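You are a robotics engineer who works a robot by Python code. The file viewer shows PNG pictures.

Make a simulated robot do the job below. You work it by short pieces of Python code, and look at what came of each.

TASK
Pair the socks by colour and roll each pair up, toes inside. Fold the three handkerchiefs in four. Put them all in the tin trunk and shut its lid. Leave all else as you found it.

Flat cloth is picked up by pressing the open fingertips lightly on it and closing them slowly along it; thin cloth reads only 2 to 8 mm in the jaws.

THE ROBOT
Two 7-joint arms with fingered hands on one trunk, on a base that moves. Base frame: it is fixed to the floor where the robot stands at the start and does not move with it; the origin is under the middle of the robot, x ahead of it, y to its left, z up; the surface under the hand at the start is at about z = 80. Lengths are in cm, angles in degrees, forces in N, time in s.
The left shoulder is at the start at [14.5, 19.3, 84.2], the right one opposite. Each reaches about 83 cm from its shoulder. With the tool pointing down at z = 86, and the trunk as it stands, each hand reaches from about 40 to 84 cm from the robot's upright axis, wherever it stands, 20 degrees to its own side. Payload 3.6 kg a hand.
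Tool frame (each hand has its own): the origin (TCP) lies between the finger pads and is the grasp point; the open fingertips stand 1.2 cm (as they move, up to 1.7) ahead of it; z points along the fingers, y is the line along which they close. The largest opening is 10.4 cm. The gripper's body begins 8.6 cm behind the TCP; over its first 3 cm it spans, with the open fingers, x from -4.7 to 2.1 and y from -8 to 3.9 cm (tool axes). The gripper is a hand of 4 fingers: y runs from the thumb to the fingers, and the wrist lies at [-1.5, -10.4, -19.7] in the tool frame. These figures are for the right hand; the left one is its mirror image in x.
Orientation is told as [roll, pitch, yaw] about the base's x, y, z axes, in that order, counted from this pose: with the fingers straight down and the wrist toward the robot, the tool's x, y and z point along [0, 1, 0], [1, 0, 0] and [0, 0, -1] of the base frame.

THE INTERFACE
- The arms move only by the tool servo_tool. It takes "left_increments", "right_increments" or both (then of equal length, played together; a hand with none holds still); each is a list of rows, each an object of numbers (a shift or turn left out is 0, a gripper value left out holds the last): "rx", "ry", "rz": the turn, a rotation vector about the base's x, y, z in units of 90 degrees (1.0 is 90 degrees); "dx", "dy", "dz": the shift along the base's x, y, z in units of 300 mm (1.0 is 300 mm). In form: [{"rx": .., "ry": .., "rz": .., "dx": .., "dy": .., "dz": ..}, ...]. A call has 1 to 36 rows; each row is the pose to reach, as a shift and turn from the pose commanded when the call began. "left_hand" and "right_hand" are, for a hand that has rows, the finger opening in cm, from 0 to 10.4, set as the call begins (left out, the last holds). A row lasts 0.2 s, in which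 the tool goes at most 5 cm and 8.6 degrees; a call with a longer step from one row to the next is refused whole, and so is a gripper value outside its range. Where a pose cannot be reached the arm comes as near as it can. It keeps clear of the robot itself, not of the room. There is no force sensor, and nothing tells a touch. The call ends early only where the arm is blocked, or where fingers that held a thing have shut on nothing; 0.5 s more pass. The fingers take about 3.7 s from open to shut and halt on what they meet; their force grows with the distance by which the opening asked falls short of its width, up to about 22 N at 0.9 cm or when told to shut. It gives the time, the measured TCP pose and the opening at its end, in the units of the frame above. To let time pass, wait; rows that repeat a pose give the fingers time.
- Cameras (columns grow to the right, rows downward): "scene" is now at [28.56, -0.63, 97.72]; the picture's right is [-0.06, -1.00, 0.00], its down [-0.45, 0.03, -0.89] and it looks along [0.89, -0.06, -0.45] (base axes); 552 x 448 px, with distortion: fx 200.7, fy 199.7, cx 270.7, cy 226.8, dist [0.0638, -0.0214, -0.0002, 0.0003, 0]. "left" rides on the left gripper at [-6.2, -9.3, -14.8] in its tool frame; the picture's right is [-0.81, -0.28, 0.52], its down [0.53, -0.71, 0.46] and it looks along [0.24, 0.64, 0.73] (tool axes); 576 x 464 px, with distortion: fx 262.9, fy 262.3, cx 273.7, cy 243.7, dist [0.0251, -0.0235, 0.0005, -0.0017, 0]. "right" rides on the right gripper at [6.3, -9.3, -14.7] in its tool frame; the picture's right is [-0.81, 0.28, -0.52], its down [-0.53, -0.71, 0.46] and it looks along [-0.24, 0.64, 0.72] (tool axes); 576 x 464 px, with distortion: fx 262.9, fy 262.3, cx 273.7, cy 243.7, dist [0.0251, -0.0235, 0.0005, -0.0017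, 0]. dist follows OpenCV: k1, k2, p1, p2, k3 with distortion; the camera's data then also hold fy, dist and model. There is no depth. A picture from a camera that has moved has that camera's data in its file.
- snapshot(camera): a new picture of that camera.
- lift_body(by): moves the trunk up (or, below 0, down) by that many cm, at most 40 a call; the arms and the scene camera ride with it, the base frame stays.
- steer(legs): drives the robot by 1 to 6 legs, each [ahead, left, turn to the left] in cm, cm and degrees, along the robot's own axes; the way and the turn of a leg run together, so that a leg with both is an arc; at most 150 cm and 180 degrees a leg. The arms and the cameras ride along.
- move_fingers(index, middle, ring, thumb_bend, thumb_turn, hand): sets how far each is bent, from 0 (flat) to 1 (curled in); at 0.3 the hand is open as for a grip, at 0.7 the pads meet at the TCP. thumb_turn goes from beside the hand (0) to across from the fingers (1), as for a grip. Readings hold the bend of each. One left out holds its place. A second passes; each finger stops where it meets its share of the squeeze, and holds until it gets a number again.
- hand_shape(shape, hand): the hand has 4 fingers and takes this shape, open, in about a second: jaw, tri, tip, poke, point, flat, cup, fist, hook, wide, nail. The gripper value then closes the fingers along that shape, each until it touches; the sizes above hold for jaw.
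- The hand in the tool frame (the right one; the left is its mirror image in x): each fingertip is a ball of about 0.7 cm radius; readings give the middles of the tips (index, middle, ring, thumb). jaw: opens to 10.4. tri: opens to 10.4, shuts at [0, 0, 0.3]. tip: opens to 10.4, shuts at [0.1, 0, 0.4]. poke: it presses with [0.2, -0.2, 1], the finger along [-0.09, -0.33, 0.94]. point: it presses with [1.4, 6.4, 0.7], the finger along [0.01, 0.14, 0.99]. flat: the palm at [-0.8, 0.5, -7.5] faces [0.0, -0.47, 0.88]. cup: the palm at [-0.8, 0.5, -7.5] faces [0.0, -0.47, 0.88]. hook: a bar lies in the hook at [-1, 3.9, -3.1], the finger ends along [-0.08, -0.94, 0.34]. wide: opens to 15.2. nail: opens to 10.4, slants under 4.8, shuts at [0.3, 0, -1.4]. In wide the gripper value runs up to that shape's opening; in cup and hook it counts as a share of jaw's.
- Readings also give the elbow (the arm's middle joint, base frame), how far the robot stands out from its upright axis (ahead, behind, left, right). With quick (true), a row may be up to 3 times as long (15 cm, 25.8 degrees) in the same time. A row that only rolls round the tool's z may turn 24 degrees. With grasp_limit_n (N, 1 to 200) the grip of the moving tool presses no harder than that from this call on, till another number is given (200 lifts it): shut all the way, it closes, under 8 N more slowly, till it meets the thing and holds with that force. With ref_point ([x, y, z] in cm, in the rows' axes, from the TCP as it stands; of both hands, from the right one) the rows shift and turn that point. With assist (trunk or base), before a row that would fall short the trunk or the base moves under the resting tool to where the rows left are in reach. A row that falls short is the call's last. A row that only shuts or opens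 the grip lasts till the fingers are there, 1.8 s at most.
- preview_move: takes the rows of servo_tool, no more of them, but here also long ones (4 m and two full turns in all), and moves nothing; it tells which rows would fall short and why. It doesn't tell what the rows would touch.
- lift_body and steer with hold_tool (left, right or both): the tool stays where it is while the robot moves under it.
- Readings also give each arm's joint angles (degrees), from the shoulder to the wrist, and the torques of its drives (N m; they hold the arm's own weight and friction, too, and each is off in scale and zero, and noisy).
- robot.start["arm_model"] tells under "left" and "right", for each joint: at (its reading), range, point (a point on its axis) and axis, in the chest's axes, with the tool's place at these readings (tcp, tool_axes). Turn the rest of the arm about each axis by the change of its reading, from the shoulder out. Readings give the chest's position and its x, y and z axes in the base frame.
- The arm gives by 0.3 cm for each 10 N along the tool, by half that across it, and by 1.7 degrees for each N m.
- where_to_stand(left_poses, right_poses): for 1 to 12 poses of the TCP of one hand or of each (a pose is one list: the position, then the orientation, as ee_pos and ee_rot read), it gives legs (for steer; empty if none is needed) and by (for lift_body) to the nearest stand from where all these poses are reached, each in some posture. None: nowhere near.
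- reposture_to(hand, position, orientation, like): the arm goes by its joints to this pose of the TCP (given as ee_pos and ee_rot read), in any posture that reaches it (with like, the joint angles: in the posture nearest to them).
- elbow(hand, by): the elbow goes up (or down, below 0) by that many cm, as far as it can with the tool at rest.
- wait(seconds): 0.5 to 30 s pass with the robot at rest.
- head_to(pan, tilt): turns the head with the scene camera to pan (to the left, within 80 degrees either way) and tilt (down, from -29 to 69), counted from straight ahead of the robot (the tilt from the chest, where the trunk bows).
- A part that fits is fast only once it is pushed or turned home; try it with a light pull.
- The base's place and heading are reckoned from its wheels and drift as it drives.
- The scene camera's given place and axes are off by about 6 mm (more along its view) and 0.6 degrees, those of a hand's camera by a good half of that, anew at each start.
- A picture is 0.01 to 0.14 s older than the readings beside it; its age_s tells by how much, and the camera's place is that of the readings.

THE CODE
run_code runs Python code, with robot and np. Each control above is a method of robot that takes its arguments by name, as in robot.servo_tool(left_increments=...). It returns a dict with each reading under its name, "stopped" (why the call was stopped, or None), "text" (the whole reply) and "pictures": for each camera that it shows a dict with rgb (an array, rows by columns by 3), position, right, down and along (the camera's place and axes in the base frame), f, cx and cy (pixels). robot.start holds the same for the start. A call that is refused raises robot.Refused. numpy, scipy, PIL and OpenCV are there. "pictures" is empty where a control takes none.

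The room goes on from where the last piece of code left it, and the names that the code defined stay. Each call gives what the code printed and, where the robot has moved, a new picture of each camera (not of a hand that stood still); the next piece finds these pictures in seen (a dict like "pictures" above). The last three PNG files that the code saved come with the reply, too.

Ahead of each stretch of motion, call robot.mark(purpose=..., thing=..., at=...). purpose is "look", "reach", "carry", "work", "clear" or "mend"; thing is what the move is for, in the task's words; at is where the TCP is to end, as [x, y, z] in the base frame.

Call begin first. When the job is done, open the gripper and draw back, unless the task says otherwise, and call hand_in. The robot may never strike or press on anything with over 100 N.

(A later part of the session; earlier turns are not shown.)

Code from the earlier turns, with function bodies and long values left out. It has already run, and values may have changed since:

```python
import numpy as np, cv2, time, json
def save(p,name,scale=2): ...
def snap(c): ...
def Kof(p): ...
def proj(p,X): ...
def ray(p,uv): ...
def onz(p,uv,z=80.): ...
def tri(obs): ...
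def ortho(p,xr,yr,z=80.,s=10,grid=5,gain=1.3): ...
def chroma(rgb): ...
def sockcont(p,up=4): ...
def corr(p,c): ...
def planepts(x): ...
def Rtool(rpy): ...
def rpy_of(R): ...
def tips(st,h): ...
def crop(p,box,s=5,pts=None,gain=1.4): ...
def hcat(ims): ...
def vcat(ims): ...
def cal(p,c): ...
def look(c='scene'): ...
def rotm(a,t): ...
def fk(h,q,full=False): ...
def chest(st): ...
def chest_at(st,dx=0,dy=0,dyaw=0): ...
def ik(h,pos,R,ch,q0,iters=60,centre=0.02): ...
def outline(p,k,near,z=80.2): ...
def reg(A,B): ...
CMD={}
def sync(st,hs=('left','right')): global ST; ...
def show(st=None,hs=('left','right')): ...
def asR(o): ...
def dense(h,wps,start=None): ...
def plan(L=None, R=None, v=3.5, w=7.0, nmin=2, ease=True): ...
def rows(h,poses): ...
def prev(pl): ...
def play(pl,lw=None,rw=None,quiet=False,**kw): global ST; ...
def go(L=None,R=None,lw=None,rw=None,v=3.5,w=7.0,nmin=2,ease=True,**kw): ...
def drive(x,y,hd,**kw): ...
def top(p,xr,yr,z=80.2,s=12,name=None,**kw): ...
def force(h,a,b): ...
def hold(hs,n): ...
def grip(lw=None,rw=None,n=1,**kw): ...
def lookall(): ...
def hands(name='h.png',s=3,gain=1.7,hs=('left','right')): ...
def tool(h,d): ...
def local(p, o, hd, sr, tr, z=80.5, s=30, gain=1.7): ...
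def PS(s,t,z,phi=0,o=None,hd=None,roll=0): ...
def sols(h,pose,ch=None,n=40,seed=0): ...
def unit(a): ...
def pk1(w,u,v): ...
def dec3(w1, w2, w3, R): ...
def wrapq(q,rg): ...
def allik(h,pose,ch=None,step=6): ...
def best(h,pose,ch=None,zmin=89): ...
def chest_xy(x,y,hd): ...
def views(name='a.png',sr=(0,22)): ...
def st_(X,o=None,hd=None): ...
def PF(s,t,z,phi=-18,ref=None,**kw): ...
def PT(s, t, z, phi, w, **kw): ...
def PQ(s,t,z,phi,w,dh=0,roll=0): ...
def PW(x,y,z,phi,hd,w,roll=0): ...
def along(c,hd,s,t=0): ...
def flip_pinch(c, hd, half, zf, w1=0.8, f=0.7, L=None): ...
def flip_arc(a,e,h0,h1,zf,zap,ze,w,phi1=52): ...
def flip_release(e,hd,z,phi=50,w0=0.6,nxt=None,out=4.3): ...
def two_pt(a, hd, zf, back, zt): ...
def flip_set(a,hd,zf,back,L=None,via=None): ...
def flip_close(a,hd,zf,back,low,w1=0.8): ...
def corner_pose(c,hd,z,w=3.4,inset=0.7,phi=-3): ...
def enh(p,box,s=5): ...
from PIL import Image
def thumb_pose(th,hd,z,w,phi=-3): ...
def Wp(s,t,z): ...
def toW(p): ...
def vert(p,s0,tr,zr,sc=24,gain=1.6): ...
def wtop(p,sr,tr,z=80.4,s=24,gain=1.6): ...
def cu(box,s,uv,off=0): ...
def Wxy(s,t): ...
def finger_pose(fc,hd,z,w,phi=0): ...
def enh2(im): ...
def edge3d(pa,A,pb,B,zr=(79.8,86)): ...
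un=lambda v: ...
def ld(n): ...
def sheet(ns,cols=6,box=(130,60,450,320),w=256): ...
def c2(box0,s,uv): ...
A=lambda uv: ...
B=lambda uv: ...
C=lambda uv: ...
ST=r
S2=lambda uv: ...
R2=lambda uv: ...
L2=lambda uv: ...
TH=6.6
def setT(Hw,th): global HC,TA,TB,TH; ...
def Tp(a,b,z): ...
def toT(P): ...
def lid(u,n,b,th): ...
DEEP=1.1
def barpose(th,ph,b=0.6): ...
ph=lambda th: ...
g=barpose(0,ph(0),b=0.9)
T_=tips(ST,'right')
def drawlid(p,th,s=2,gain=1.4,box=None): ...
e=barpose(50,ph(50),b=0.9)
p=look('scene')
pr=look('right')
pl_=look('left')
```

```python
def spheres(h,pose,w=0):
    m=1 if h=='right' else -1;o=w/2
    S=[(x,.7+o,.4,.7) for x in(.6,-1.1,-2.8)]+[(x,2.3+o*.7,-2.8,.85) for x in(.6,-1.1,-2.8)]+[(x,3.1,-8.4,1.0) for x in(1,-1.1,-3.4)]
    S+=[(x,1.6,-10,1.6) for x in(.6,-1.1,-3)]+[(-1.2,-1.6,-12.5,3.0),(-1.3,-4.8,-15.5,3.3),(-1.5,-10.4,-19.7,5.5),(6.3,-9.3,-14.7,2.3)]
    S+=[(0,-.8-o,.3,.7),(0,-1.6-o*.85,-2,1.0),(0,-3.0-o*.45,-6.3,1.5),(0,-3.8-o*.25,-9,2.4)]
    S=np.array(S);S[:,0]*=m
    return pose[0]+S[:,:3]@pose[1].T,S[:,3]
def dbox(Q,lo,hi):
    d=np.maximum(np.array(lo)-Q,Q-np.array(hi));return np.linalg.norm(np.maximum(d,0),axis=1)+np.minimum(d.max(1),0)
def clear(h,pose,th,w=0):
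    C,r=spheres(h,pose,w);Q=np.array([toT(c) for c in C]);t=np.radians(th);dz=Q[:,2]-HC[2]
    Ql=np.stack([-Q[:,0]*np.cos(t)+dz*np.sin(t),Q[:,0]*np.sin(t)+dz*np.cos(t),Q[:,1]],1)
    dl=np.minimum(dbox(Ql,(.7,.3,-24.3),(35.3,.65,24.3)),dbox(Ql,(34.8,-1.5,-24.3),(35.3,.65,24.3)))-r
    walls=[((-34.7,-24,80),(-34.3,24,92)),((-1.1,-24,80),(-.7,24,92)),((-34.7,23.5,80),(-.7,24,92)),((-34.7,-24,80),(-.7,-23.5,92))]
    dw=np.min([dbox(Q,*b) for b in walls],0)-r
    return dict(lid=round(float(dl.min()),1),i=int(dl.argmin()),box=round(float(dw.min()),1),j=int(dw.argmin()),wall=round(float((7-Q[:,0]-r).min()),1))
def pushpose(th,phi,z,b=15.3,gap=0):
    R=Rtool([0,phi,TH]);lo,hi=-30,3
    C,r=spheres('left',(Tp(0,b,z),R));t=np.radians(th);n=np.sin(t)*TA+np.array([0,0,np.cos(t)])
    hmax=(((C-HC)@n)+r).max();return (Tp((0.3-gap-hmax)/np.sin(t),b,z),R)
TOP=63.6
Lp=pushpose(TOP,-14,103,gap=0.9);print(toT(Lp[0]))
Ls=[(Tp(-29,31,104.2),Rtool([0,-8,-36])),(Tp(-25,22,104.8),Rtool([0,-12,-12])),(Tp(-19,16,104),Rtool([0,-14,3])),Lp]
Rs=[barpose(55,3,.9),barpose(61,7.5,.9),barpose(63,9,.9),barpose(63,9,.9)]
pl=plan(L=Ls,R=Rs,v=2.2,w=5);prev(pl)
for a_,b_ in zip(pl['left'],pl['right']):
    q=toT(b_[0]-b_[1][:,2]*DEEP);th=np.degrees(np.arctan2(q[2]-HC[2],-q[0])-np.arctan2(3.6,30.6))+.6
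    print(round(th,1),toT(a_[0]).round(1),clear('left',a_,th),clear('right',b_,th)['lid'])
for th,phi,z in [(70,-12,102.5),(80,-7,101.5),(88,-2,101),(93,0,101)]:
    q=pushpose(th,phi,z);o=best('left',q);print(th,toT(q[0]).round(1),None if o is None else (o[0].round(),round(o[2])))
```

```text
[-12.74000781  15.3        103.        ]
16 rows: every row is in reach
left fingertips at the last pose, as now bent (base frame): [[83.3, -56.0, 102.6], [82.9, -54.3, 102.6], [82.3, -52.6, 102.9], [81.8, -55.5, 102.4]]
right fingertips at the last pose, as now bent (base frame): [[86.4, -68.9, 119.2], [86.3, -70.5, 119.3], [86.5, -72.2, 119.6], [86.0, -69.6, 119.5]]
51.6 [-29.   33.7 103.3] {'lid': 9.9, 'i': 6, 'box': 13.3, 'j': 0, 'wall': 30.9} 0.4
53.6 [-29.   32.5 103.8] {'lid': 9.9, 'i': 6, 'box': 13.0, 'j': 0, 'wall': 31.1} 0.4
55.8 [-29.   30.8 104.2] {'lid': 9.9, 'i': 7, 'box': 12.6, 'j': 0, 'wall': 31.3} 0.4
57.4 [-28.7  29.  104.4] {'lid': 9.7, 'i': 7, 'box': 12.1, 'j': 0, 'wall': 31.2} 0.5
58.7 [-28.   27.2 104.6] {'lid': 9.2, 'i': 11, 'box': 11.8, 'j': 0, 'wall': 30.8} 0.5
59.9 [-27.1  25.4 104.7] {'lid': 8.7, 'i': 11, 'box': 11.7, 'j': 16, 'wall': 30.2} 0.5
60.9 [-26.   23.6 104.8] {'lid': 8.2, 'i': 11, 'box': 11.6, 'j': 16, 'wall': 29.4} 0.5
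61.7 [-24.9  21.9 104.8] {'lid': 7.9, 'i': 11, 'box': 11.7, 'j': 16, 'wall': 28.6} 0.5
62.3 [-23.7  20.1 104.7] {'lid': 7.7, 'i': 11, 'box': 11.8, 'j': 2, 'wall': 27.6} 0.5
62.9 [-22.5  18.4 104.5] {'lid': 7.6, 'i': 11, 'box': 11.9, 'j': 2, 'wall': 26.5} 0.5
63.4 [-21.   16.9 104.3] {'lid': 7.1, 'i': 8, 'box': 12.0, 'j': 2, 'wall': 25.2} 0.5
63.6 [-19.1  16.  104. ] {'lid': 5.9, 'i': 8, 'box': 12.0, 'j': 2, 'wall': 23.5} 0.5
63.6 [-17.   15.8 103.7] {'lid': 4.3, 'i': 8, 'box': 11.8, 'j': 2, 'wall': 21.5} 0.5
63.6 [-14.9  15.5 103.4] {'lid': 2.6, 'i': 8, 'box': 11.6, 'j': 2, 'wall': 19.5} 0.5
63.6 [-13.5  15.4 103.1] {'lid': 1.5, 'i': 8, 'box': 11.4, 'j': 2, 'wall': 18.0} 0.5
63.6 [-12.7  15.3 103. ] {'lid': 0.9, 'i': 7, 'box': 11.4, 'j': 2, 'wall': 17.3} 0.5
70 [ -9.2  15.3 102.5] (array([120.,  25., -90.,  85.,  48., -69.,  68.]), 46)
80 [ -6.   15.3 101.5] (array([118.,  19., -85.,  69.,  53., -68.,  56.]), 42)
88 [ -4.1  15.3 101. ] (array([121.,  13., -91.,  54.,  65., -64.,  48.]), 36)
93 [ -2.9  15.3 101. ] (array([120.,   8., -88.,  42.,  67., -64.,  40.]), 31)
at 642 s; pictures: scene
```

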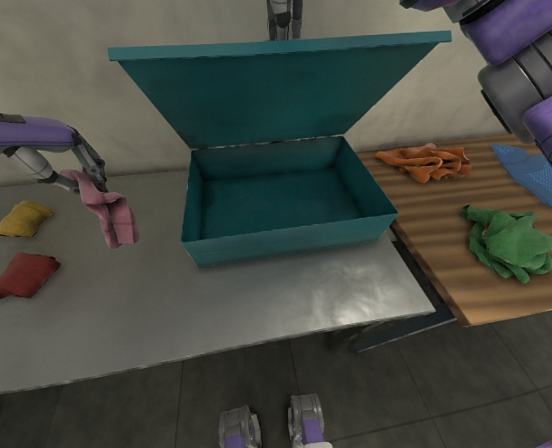

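```python
robot.mark(purpose='work',thing='tin trunk lid',at=Rs[-1][0].round(1).tolist())
play(pl)
p=look('scene');pr=look('right');pl_=look('left')
Image.fromarray(drawlid(p,TOP,2,gain=1.6)).save('a.png')
Image.fromarray(drawlid(pl_,TOP,2,gain=1.8)).save('c.png')
Image.fromarray(drawlid(pr,TOP,2,gain=1.8)).save('b.png')
```

```text
t 646.6 stopped None base [19.37, -67.0, 5.6] chest [24.47, -66.55, 118.2] out [72.0, 26.0, 38.0, 30.0]
left [82.63, -55.44, 102.98] [-0.1, -14.1, 6.7] cmd [ 82.64 -55.4  103.  ] w 0.0 q [107.9, 27.6, -72.6, 96.9, 35.9, -82.2, 65.6] el [51.6, -32.4, 113.2]
   tips [[83.33, -55.96, 102.63], [82.87, -54.33, 102.59], [82.36, -52.65, 102.9], [81.71, -55.59, 102.29]] tq [14.01, 0.67, 7.48, 0.7, -0.94, 0.16, -0.01]
right [86.2, -69.54, 119.5] [0.0, 9.1, 6.8] cmd [ 86.16 -69.48 119.61] w 0.0 q [131.0, 9.6, -58.6, 44.0, 59.4, -98.1, 27.1] el [58.2, -85.3, 125.9]
   tips [[86.48, -68.91, 119.2], [86.32, -70.51, 119.21], [86.52, -72.23, 119.49], [86.08, -69.69, 119.47]] tq [24.23, -0.15, 4.83, 3.08, -0.36, 0.86, 0.0]
at 647 s; pictures: scene, right, left, a.png, c.png, b.png
```

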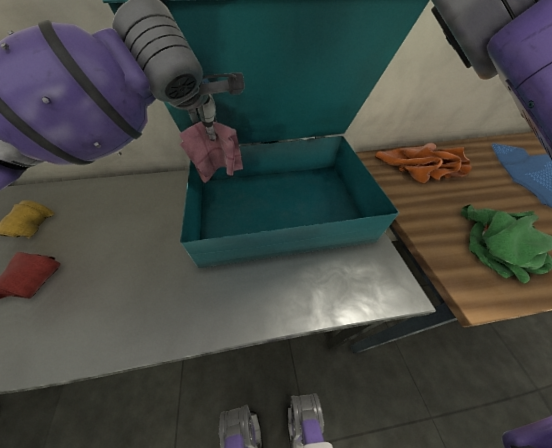

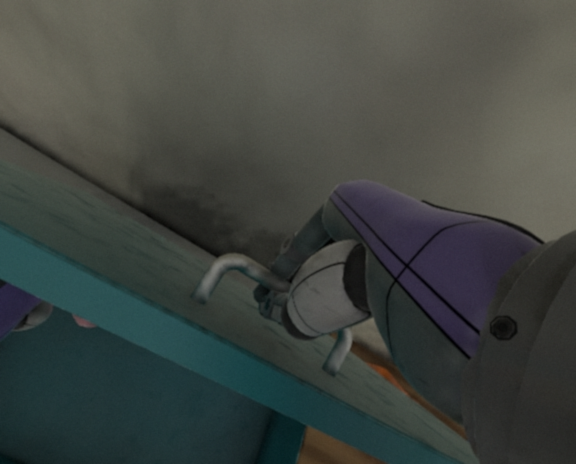

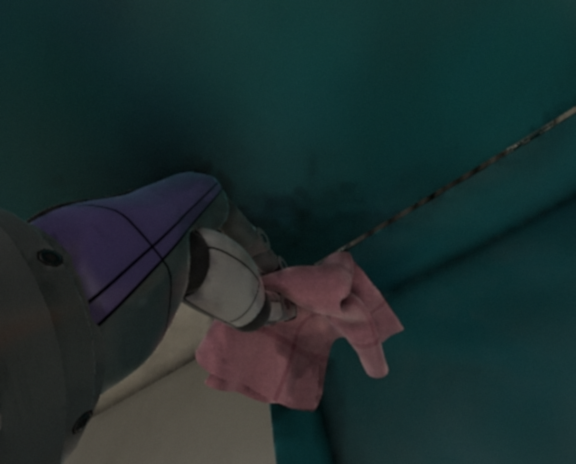

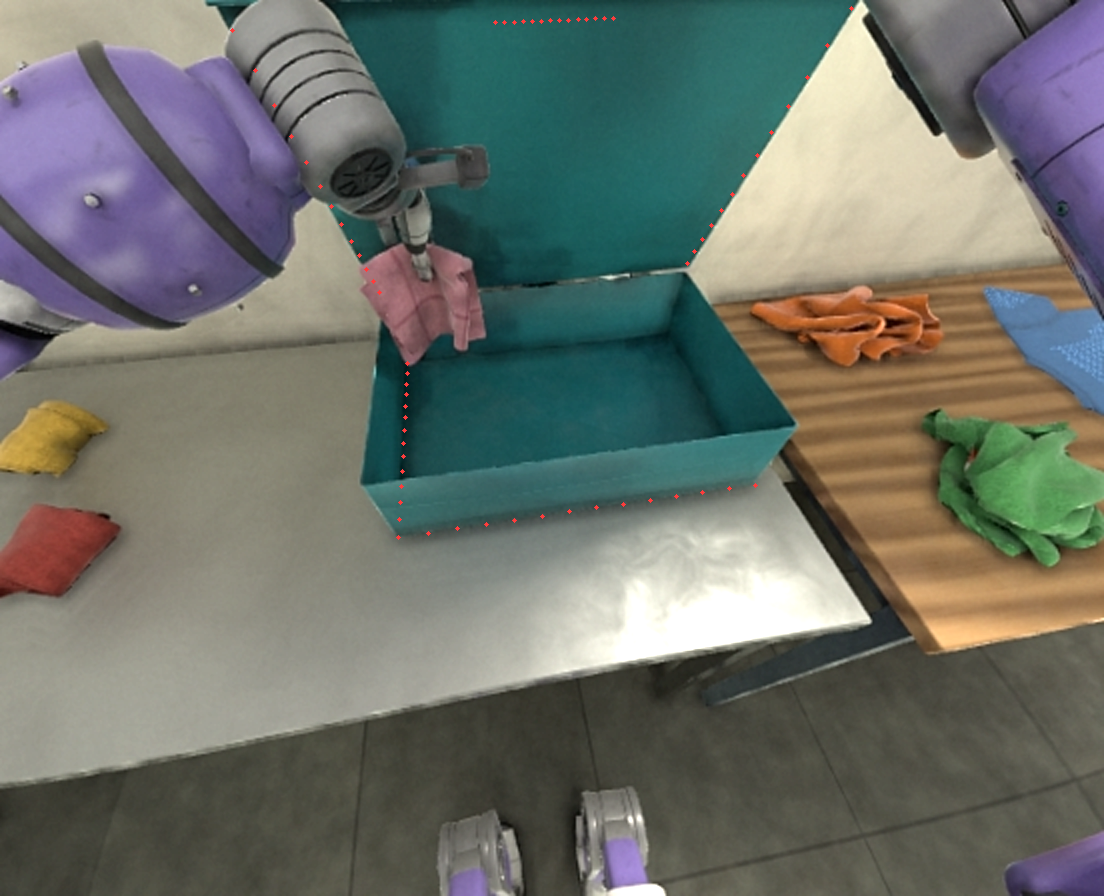

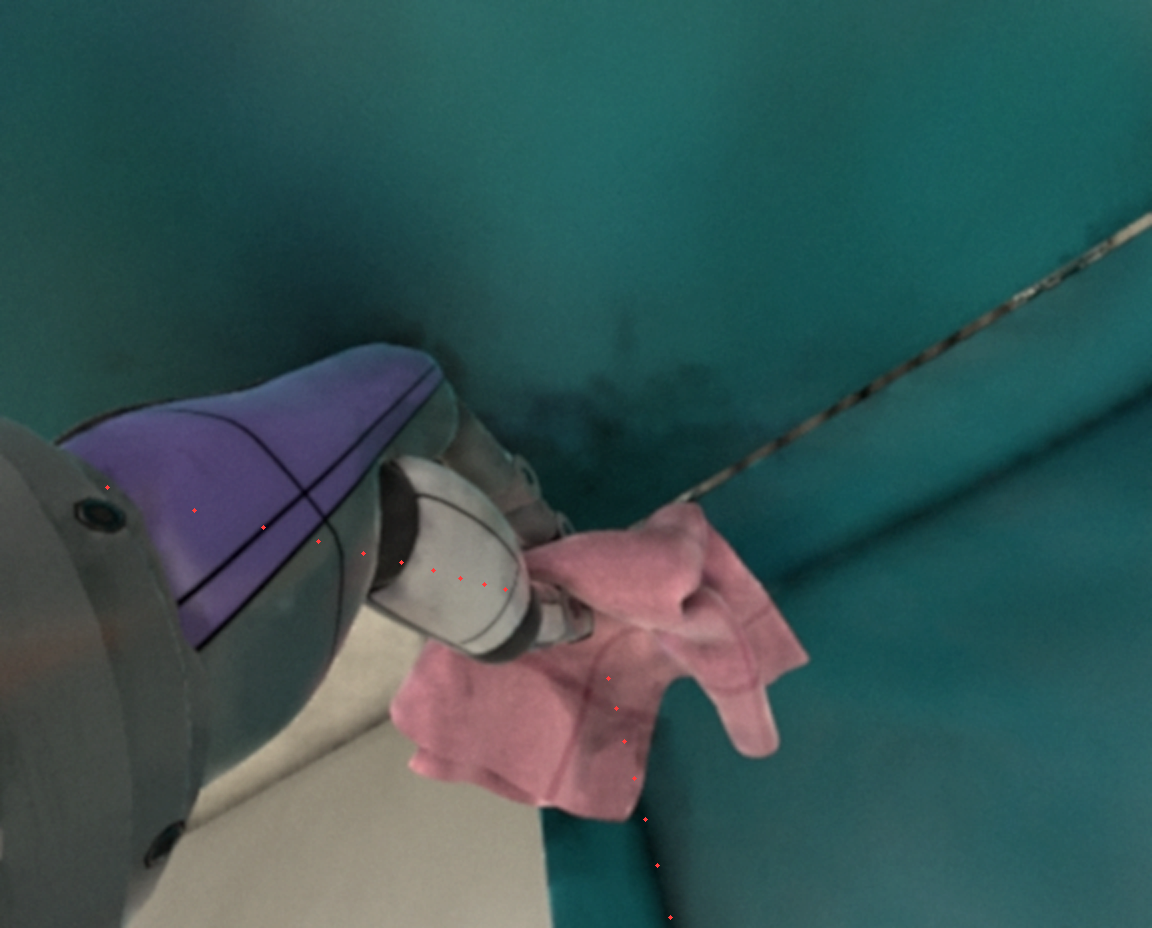

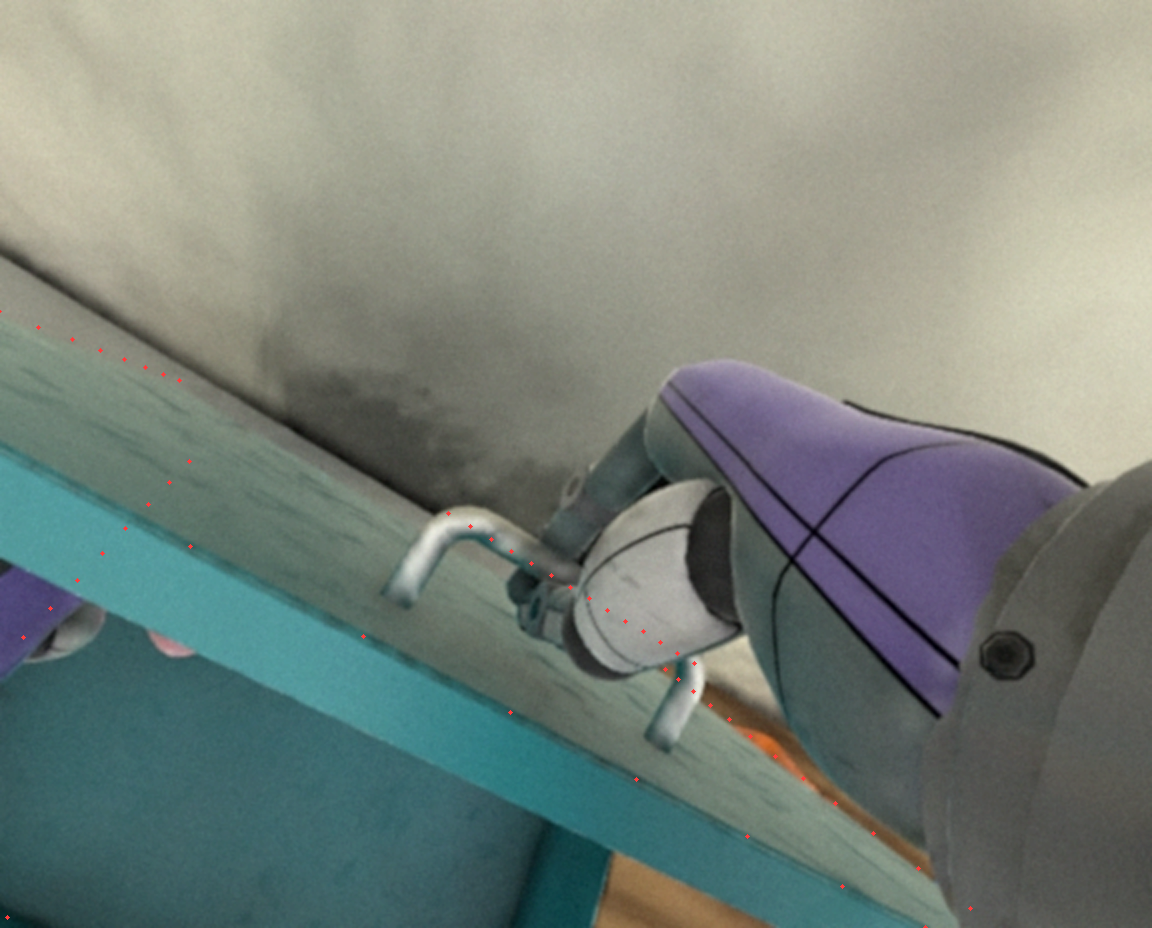

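```python
P,Rr=CMD['right'];P2=P+Rr[:,1]*0.45-Rr[:,2]*0.15
robot.mark(purpose='clear',thing='handle of the tin trunk lid',at=P2.round(1).tolist())
Lq=pushpose(TOP,-12,102.8,gap=0.4)
pl=plan(L=[Lq],R=[(P2,Rr)],nmin=6,ease=False)
play(pl,rw=2.4)
p=look('scene');pr=look('right');pl_=look('left')
Image.fromarray(drawlid(p,TOP,2,gain=1.6)).save('a.png')
Image.fromarray(drawlid(pr,TOP,2,gain=1.8)).save('b.png')
```

```text
t 648.7 stopped None base [19.37, -67.0, 5.6] chest [24.36, -66.55, 118.21] out [73.0, 26.0, 38.0, 29.0]
left [82.82, -55.44, 102.9] [-0.2, -12.4, 6.8] cmd [ 83.   -55.35 102.8 ] w 0.0 q [108.2, 26.8, -72.2, 94.7, 37.7, -82.2, 64.2] el [51.8, -32.8, 113.3]
   tips [[83.51, -55.96, 102.54], [83.05, -54.33, 102.49], [82.55, -52.65, 102.81], [81.88, -55.59, 102.24]] tq [14.3, 0.48, 7.57, 0.18, -1.37, 0.34, -0.01]
right [86.57, -69.46, 119.72] [-0.2, 8.9, 6.8] cmd [ 86.63 -69.43 119.69] w 2.44 q [131.7, 8.3, -58.7, 40.8, 59.0, -97.1, 25.6] el [58.1, -84.6, 126.3]
   tips [[88.26, -68.69, 118.96], [88.5, -70.31, 119.03], [88.84, -72.02, 119.35], [84.42, -69.78, 119.75]] tq [20.12, -0.5, 3.32, 2.26, -0.11, 0.46, -0.01]
at 649 s; pictures: scene, right, a.png, b.png
```

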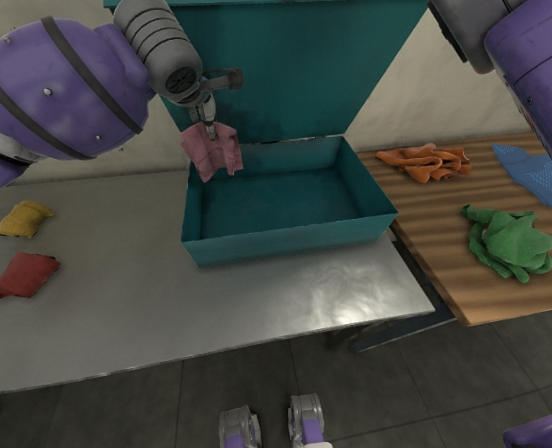

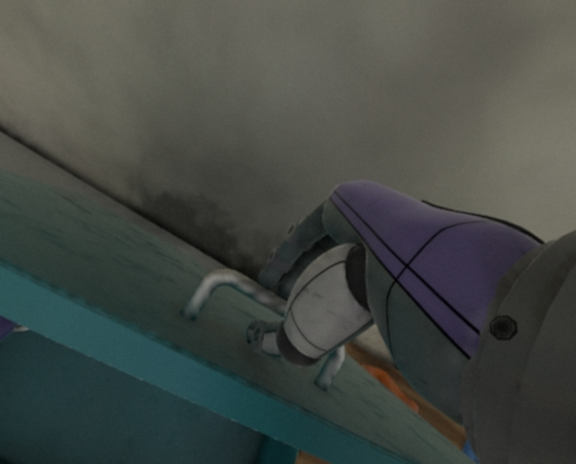

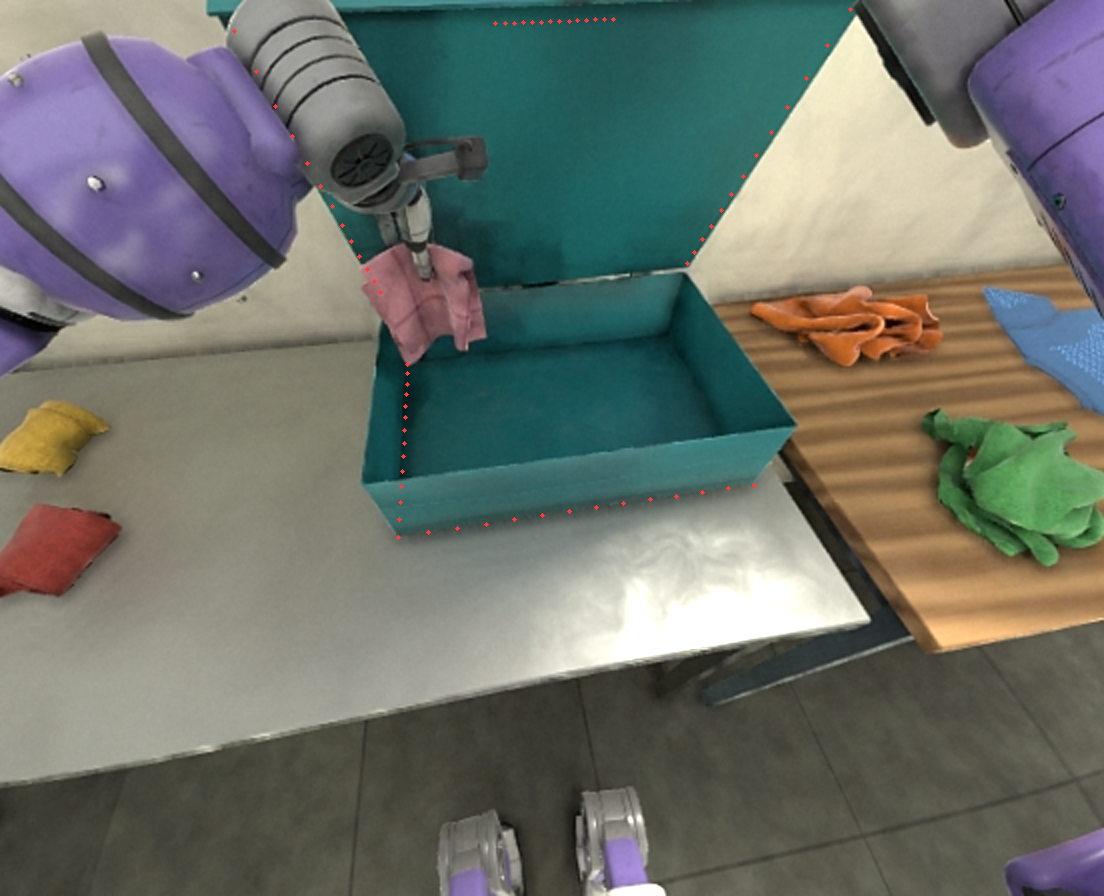

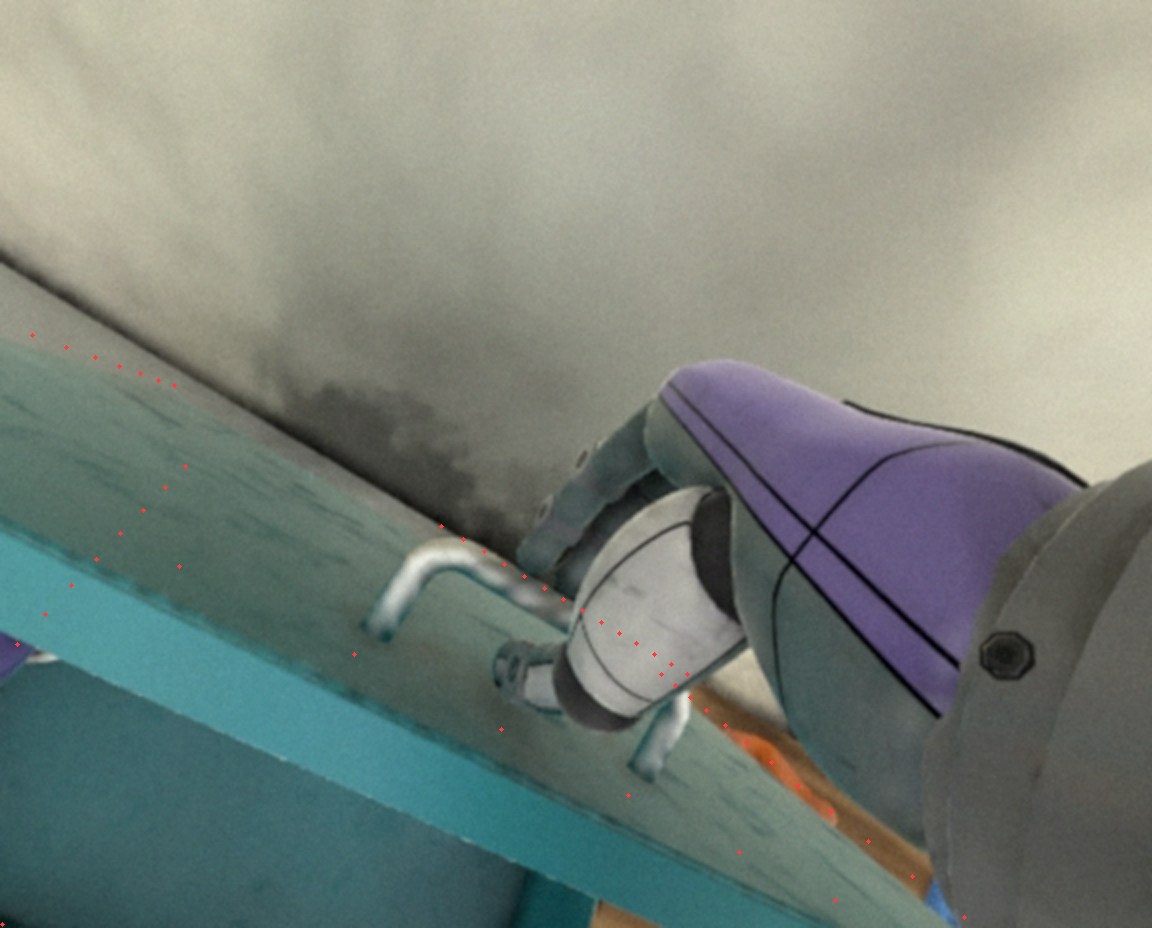

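```python
P,Rr=CMD['right']
Rw=[(P-Rr[:,2]*3.2,Rtool([0,6,TH])),(Tp(-12.5,.5,126.5),Rtool([0,-4,TH])),(Tp(-19,-2,127.5),Rtool([0,-16,TH+4])),(Tp(-28,-10,122),Rtool([0,-18,TH+10])),(Tp(-31,-18,113),Rtool([0,-10,TH+14])),(Tp(-31,-22,106),Rtool([0,-4,TH+16]))]
L0=CMD['left']
Lw=[L0,L0,L0,pushpose(68,-9,102.4,gap=.1),pushpose(75,-5,101.8,gap=.1),pushpose(81,-1,101.3,gap=.1)]
pl=plan(L=Lw,R=Rw,v=2.6,w=5);prev(pl)
def th_of_left(ps):
    C,r=spheres('left',ps)
    for th in np.arange(55,100,.1):
        t=np.radians(th);n=np.sin(t)*TA+np.array([0,0,np.cos(t)])
        if (((C-HC)@n)+r).max()<0.3: return th
for a_,b_ in zip(pl['left'],pl['right']):
    th=th_of_left(a_);print(round(th,1),toT(a_[0]).round(1),toT(b_[0]).round(1),clear('right',b_,th,2.4))
```

```text
22 rows: every row is in reach
left fingertips at the last pose, as now bent (base frame): [[89.3, -55.3, 100.8], [88.9, -53.6, 100.8], [88.4, -51.9, 101.2], [87.7, -54.8, 100.9]]
right fingertips at the last pose, as now bent (base frame): [[70.3, -93.3, 105.7], [71.0, -94.8, 105.7], [71.7, -96.4, 106.0], [66.9, -95.4, 105.5]]
62.6 [-12.4  15.3 102.8] [-10.1   0.9 120.5] {'lid': 1.1, 'i': 16, 'box': 28.1, 'j': 0, 'wall': 11.9}
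62.6 [-12.4  15.3 102.8] [ -9.9   0.9 122.2] {'lid': 2.0, 'i': 16, 'box': 29.7, 'j': 0, 'wall': 11.8}
62.6 [-12.4  15.3 102.8] [-10.4   0.8 124.5] {'lid': 2.6, 'i': 16, 'box': 32.1, 'j': 0, 'wall': 12.9}
62.6 [-12.4  15.3 102.8] [-11.9   0.6 126.2] {'lid': 2.2, 'i': 16, 'box': 34.3, 'j': 0, 'wall': 15.1}
62.6 [-12.4  15.3 102.8] [-1.390e+01  1.000e-01  1.269e+02] {'lid': 2.2, 'i': 16, 'box': 35.7, 'j': 2, 'wall': 17.2}
62.6 [-12.4  15.3 102.8] [-16.2  -0.7 127.3] {'lid': 3.2, 'i': 16, 'box': 36.9, 'j': 2, 'wall': 19.6}
62.6 [-12.4  15.3 102.8] [-18.4  -1.7 127.5] {'lid': 3.5, 'i': 2, 'box': 36.7, 'j': 16, 'wall': 22.1}
62.9 [-12.3  15.3 102.8] [-20.5  -2.9 127.3] {'lid': 4.1, 'i': 2, 'box': 35.8, 'j': 16, 'wall': 24.2}
63.6 [-12.   15.3 102.7] [-22.5  -4.3 126.6] {'lid': 4.5, 'i': 2, 'box': 34.5, 'j': 16, 'wall': 26.1}
64.6 [-11.7  15.3 102.7] [-24.3  -5.7 125.6] {'lid': 5.4, 'i': 2, 'box': 33.1, 'j': 16, 'wall': 27.9}
65.7 [-11.2  15.3 102.6] [-25.8  -7.2 124.4] {'lid': 7.0, 'i': 2, 'box': 31.5, 'j': 16, 'wall': 29.5}
66.9 [-10.8  15.3 102.5] [-27.2  -8.7 123.1] {'lid': 8.9, 'i': 2, 'box': 29.9, 'j': 16, 'wall': 30.8}
68.1 [-10.3  15.3 102.4] [-28.2 -10.4 121.6] {'lid': 10.3, 'i': 5, 'box': 28.3, 'j': 16, 'wall': 31.8}
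69.4 [ -9.9  15.3 102.3] [-29.1 -12.1 120. ] {'lid': 11.7, 'i': 5, 'box': 26.7, 'j': 16, 'wall': 32.5}
70.8 [ -9.4  15.3 102.2] [-29.8 -13.8 118.3] {'lid': 13.3, 'i': 5, 'box': 25.0, 'j': 16, 'wall': 33.1}
72.1 [ -9.   15.3 102. ] [-30.4 -15.3 116.5] {'lid': 15.1, 'i': 5, 'box': 23.1, 'j': 16, 'wall': 33.5}
73.6 [ -8.5  15.3 101.9] [-30.8 -16.9 114.6] {'lid': 16.3, 'i': 8, 'box': 21.2, 'j': 16, 'wall': 33.8}
75.1 [ -8.1  15.3 101.8] [-31.  -18.3 112.6] {'lid': 17.5, 'i': 8, 'box': 19.3, 'j': 16, 'wall': 34.0}
76.9 [ -7.6  15.3 101.6] [-31.1 -19.6 110.5] {'lid': 19.0, 'i': 8, 'box': 17.3, 'j': 16, 'wall': 33.9}
78.8 [ -7.1  15.3 101.5] [-31.1 -20.8 108.3] {'lid': 20.7, 'i': 8, 'box': 15.2, 'j': 16, 'wall': 33.8}
80.1 [ -6.8  15.3 101.4] [-31.1 -21.6 106.8] {'lid': 21.9, 'i': 8, 'box': 13.7, 'j': 16, 'wall': 33.7}
80.7 [ -6.6  15.3 101.3] [-31. -22. 106.] {'lid': 22.5, 'i': 8, 'box': 12.9, 'j': 16, 'wall': 33.6}
at 649 s; pictures: scene
```

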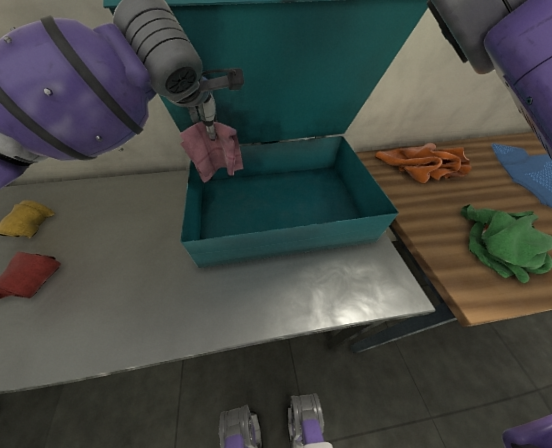

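```python
Rw=[(P-Rr[:,2]*3.2,Rtool([0,6,TH])),(Tp(-12.5,.5,126.5),Rtool([0,-4,TH])),(Tp(-19,-2,127.5),Rtool([0,-16,TH+6])),(Tp(-26,-7,122),Rtool([0,-14,TH+28])),(Tp(-26,-11,113),Rtool([0,-6,TH+50])),(Tp(-23,-13,104),Rtool([0,0,TH+70]))]
pl=plan(L=Lw,R=Rw,v=2.6,w=6)
ok=prev(pl)
print([clear('right',b_,th_of_left(a_),2.4)['lid'] for a_,b_ in zip(pl['left'],pl['right'])])
if ok:
    robot.mark(purpose='work',thing='tin trunk lid',at=Lw[-1][0].round(1).tolist())
    play(pl)
    p=look('scene');pr=look('right');pl_=look('left')
    Image.fromarray(drawlid(p,80.5,2,gain=1.6)).save('a.png')
    Image.fromarray(drawlid(pr,80.5,2,gain=1.8)).save('b.png')
```

```text
20 rows: every row is in reach
left fingertips at the last pose, as now bent (base frame): [[89.3, -55.3, 100.8], [88.9, -53.6, 100.8], [88.4, -51.9, 101.2], [87.7, -54.8, 100.9]]
right fingertips at the last pose, as now bent (base frame): [[75.5, -82.7, 103.6], [77.2, -83.1, 103.6], [78.9, -83.4, 103.9], [75.2, -86.7, 103.7]]
[1.1, 2.1, 2.5, 2.2, 2.4, 3.3, 3.7, 3.9, 4.3, 5.7, 7.1, 7.7, 9.1, 9.5, 10.6, 12.0, 13.2, 14.0, 13.1, 12.7]
t 653.7 stopped None base [19.37, -67.0, 5.6] chest [24.38, -66.56, 118.2] out [75.0, 26.0, 33.0, 49.0]
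left [88.71, -54.67, 101.34] [0.1, -1.4, 6.6] cmd [ 88.73 -54.69 101.3 ] w 0.0 q [111.3, 15.3, -69.8, 63.6, 48.3, -76.5, 46.4] el [54.3, -38.6, 114.8]
   tips [[89.32, -55.2, 100.86], [88.86, -53.57, 100.88], [88.43, -51.88, 101.26], [87.66, -54.83, 100.87]] tq [15.71, 0.05, 6.21, 0.96, -0.74, 0.39, -0.02]
right [75.67, -84.72, 104.02] [-0.1, 0.1, 76.6] cmd [ 75.7  -84.69 104.  ] w 2.45 q [95.3, 49.8, -41.9, 85.5, 96.7, -90.5, -39.5] el [51.0, -105.9, 111.0]
   tips [[75.55, -82.77, 103.55], [77.15, -83.12, 103.62], [78.86, -83.45, 103.95], [75.18, -86.65, 103.73]] tq [15.22, 3.1, 6.02, 2.22, 0.45, 0.48, 0.03]
at 654 s; pictures: scene, right, left, a.png, b.png
```

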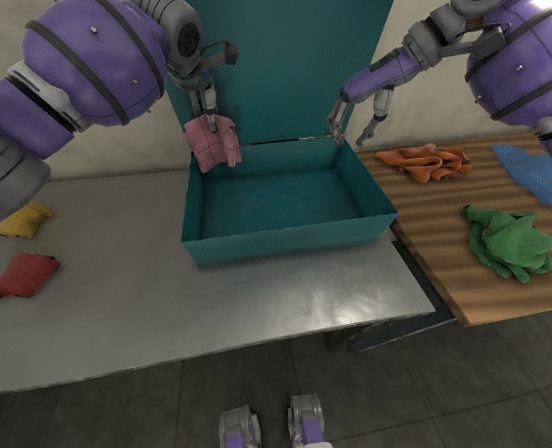

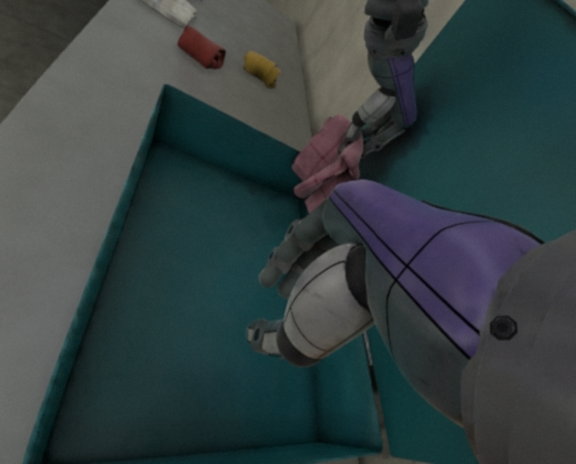

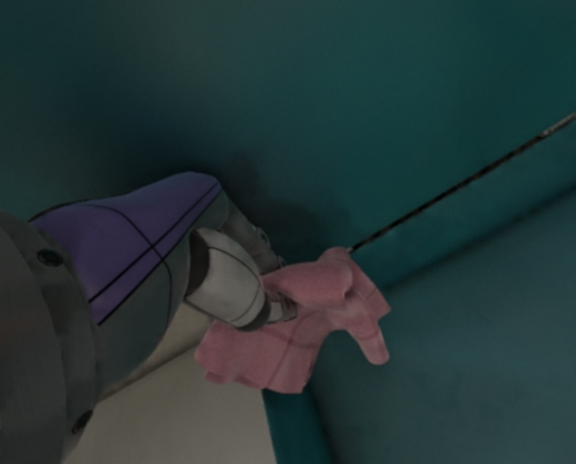

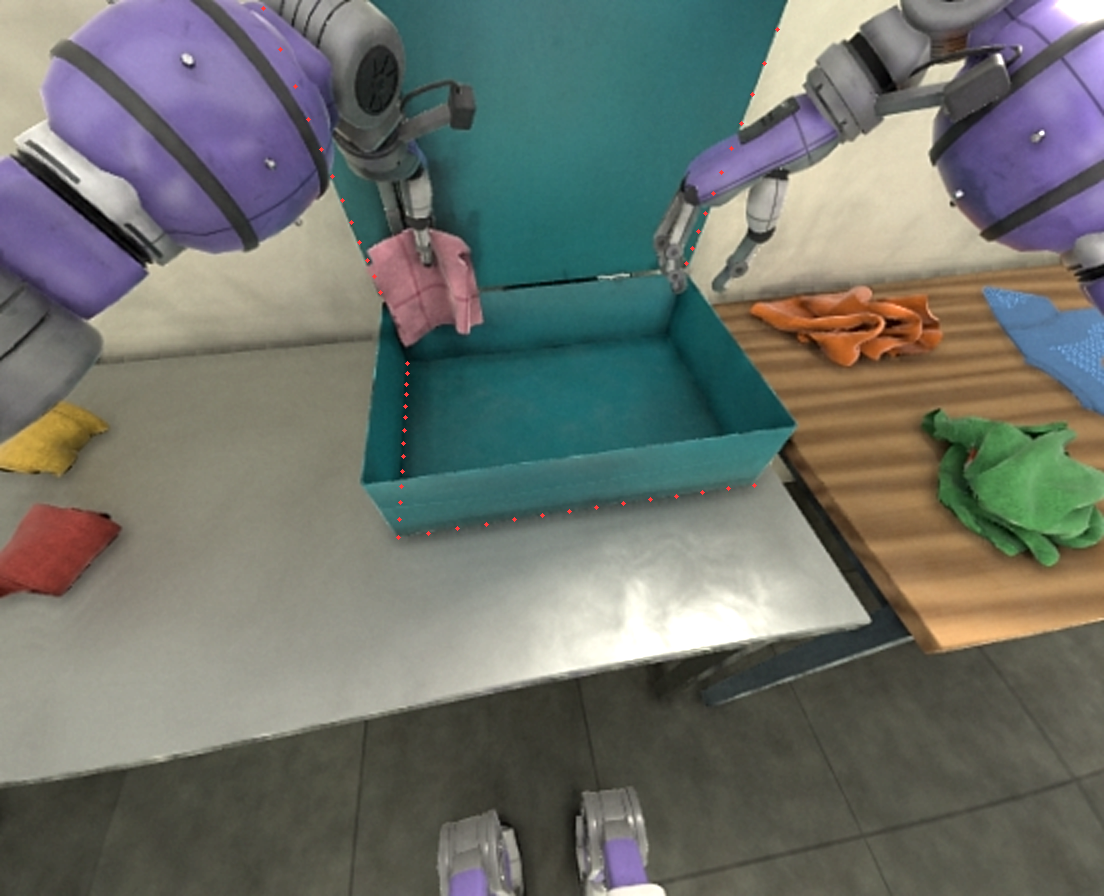

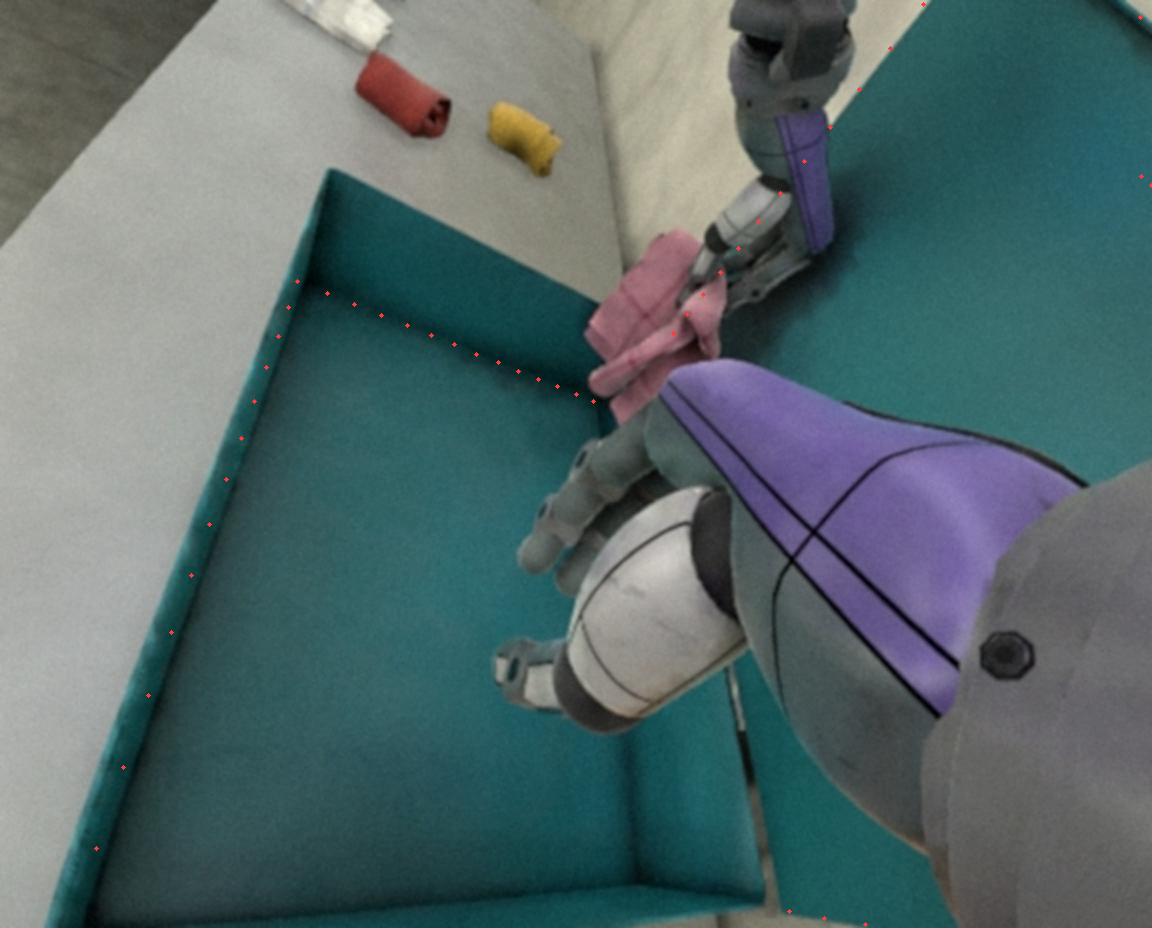

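```python
Lw=[pushpose(86,0,101.6,gap=0),pushpose(92,1,102,gap=0)]
pl=plan(L=Lw,v=0.4,w=2);ok=prev(pl);print(toT(Lw[-1][0]))
if ok:
    robot.mark(purpose='work',thing='tin trunk lid',at=Lw[-1][0].round(1).tolist())
    play(pl)
    p=look('scene');pr=look('right');pl_=look('left')
    Image.fromarray(drawlid(p,92,2,gain=1.6)).save('a.png')
    Image.fromarray(drawlid(pr,92,2,gain=1.8)).save('b.png')
```

```text
11 rows: every row is in reach
left fingertips at the last pose, as now bent (base frame): [[92.6, -54.9, 101.5], [92.2, -53.2, 101.5], [91.7, -51.6, 101.9], [91.0, -54.5, 101.6]]
[ -3.29896241  15.3        102.        ]
t 656.8 stopped None base [19.37, -67.0, 5.6] chest [24.4, -66.54, 118.2] out [78.0, 26.0, 28.0, 49.0]
left [91.99, -54.3, 102.01] [0.0, 1.0, 6.6] cmd [ 92.01 -54.31 102.  ] w 0.0 q [114.9, 6.2, -68.0, 41.8, 51.5, -72.1, 35.0] el [55.3, -43.4, 116.8]
   tips [[92.58, -54.84, 101.51], [92.12, -53.2, 101.54], [91.71, -51.51, 101.92], [90.92, -54.46, 101.59]] tq [16.06, 0.45, 4.09, 1.38, -0.55, 0.35, 0.07]
at 657 s; pictures: scene, left, a.png, b.png
```

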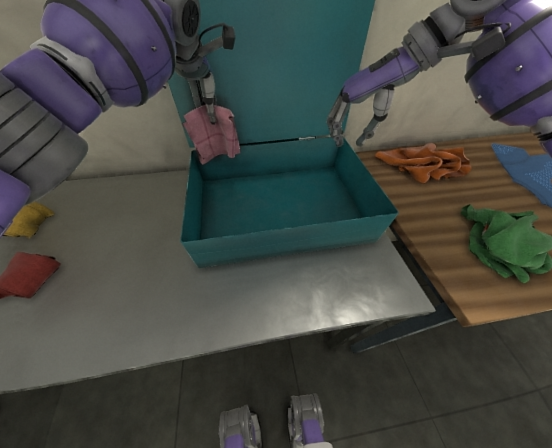

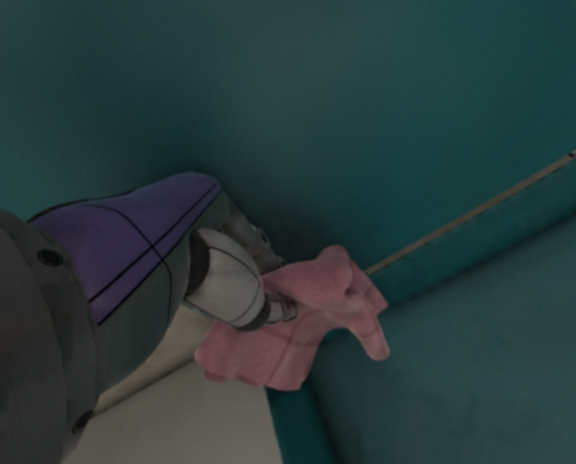

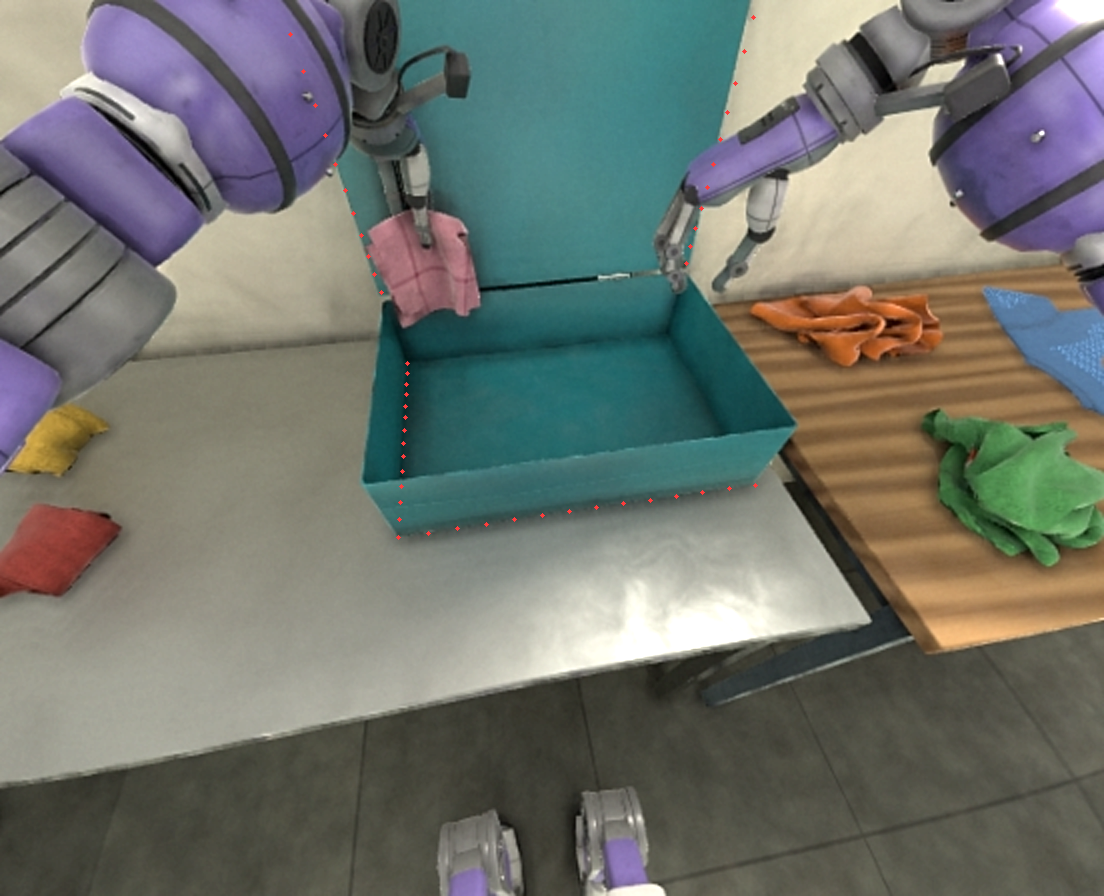

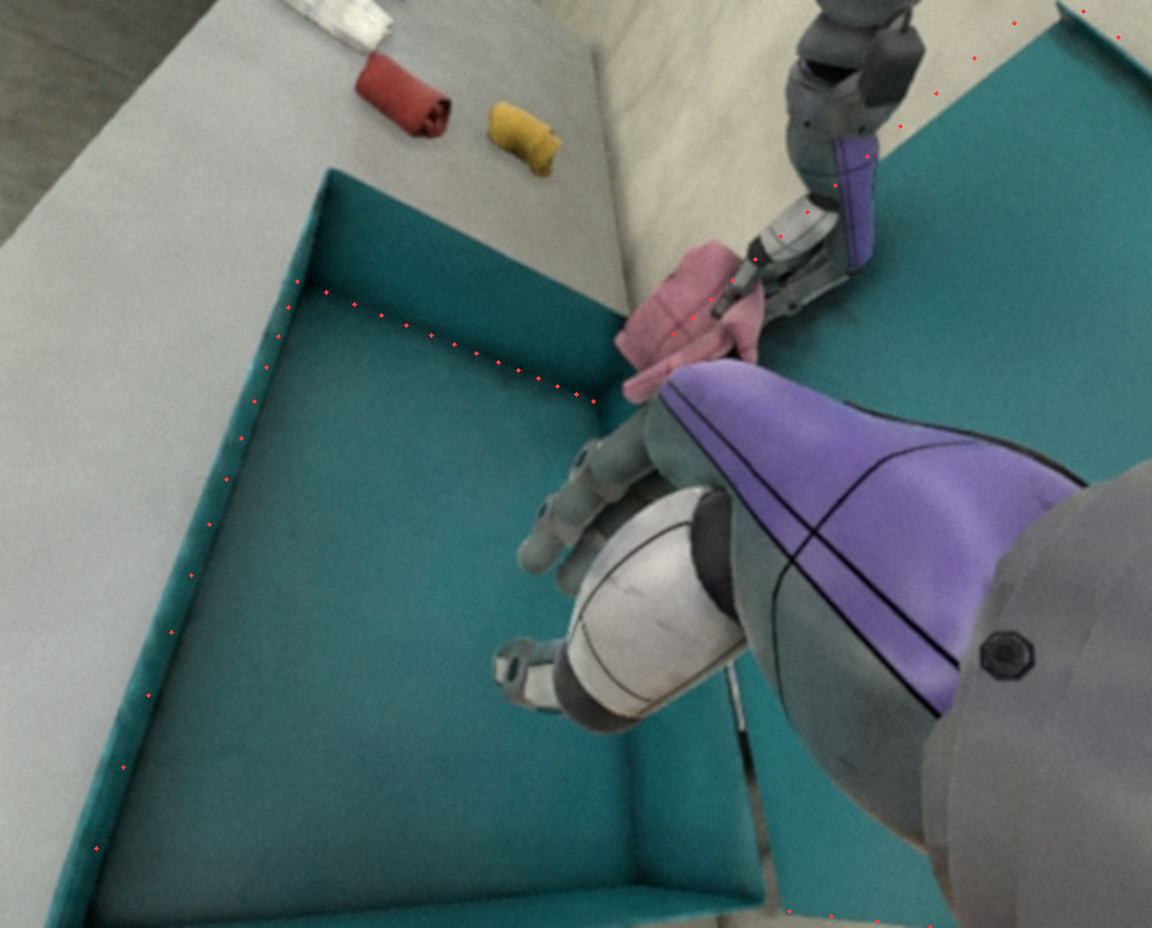

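```python
def fitlid(p,uv,b=24.2):
    uv=np.array(uv);best_=min(np.arange(0,110,.1),key=lambda th:np.linalg.norm(proj(p,lid(35.2,.65,b,th))[0]-uv))
    return best_,np.linalg.norm(proj(p,lid(35.2,.65,b,best_))[0]-uv)
print(fitlid(pr,cu((0,0),2,(1062,20))))
for nm,obs in dict(BLfloor=[(p,cu((0,0),2,(412,360))),(pr,cu((0,0),2,(600,402)))],BRfloor=[(p,cu((0,0),2,(668,335))),(pr,cu((0,0),2,(636,884)))],FLrim=[(p,cu((0,0),2,(363,483))),(pr,cu((0,0),2,(329,170)))],BRrim=[(p,cu((0,0),2,(687,274))),(pr,cu((0,0),2,(763,903)))]).items():
    X,e=tri(obs);print(nm,toT(X).round(1),e)
Image.fromarray(crop(p,(170,90,255,175),10,gain=1.7)).save('a.png')
Image.fromarray(crop(pr,(290,105,400,215),8,gain=1.9)).save('b.png')
Image.fromarray(crop(pl_,(180,230,410,410),4,gain=2)).save('c.png')
```

```text
(np.float64(96.4), np.float64(2.495919214723351))
BLfloor [-0.8 22.7 80.8] [0.21 0.21]
BRfloor [ -1.  -23.8  80.2] [0.21 0.21]
FLrim [-34.2  23.8  91.7] [0.07 0.07]
BRrim [ -1.1 -23.8  91.9] [0.23 0.23]
at 657 s; pictures: a.png, b.png, c.png
```

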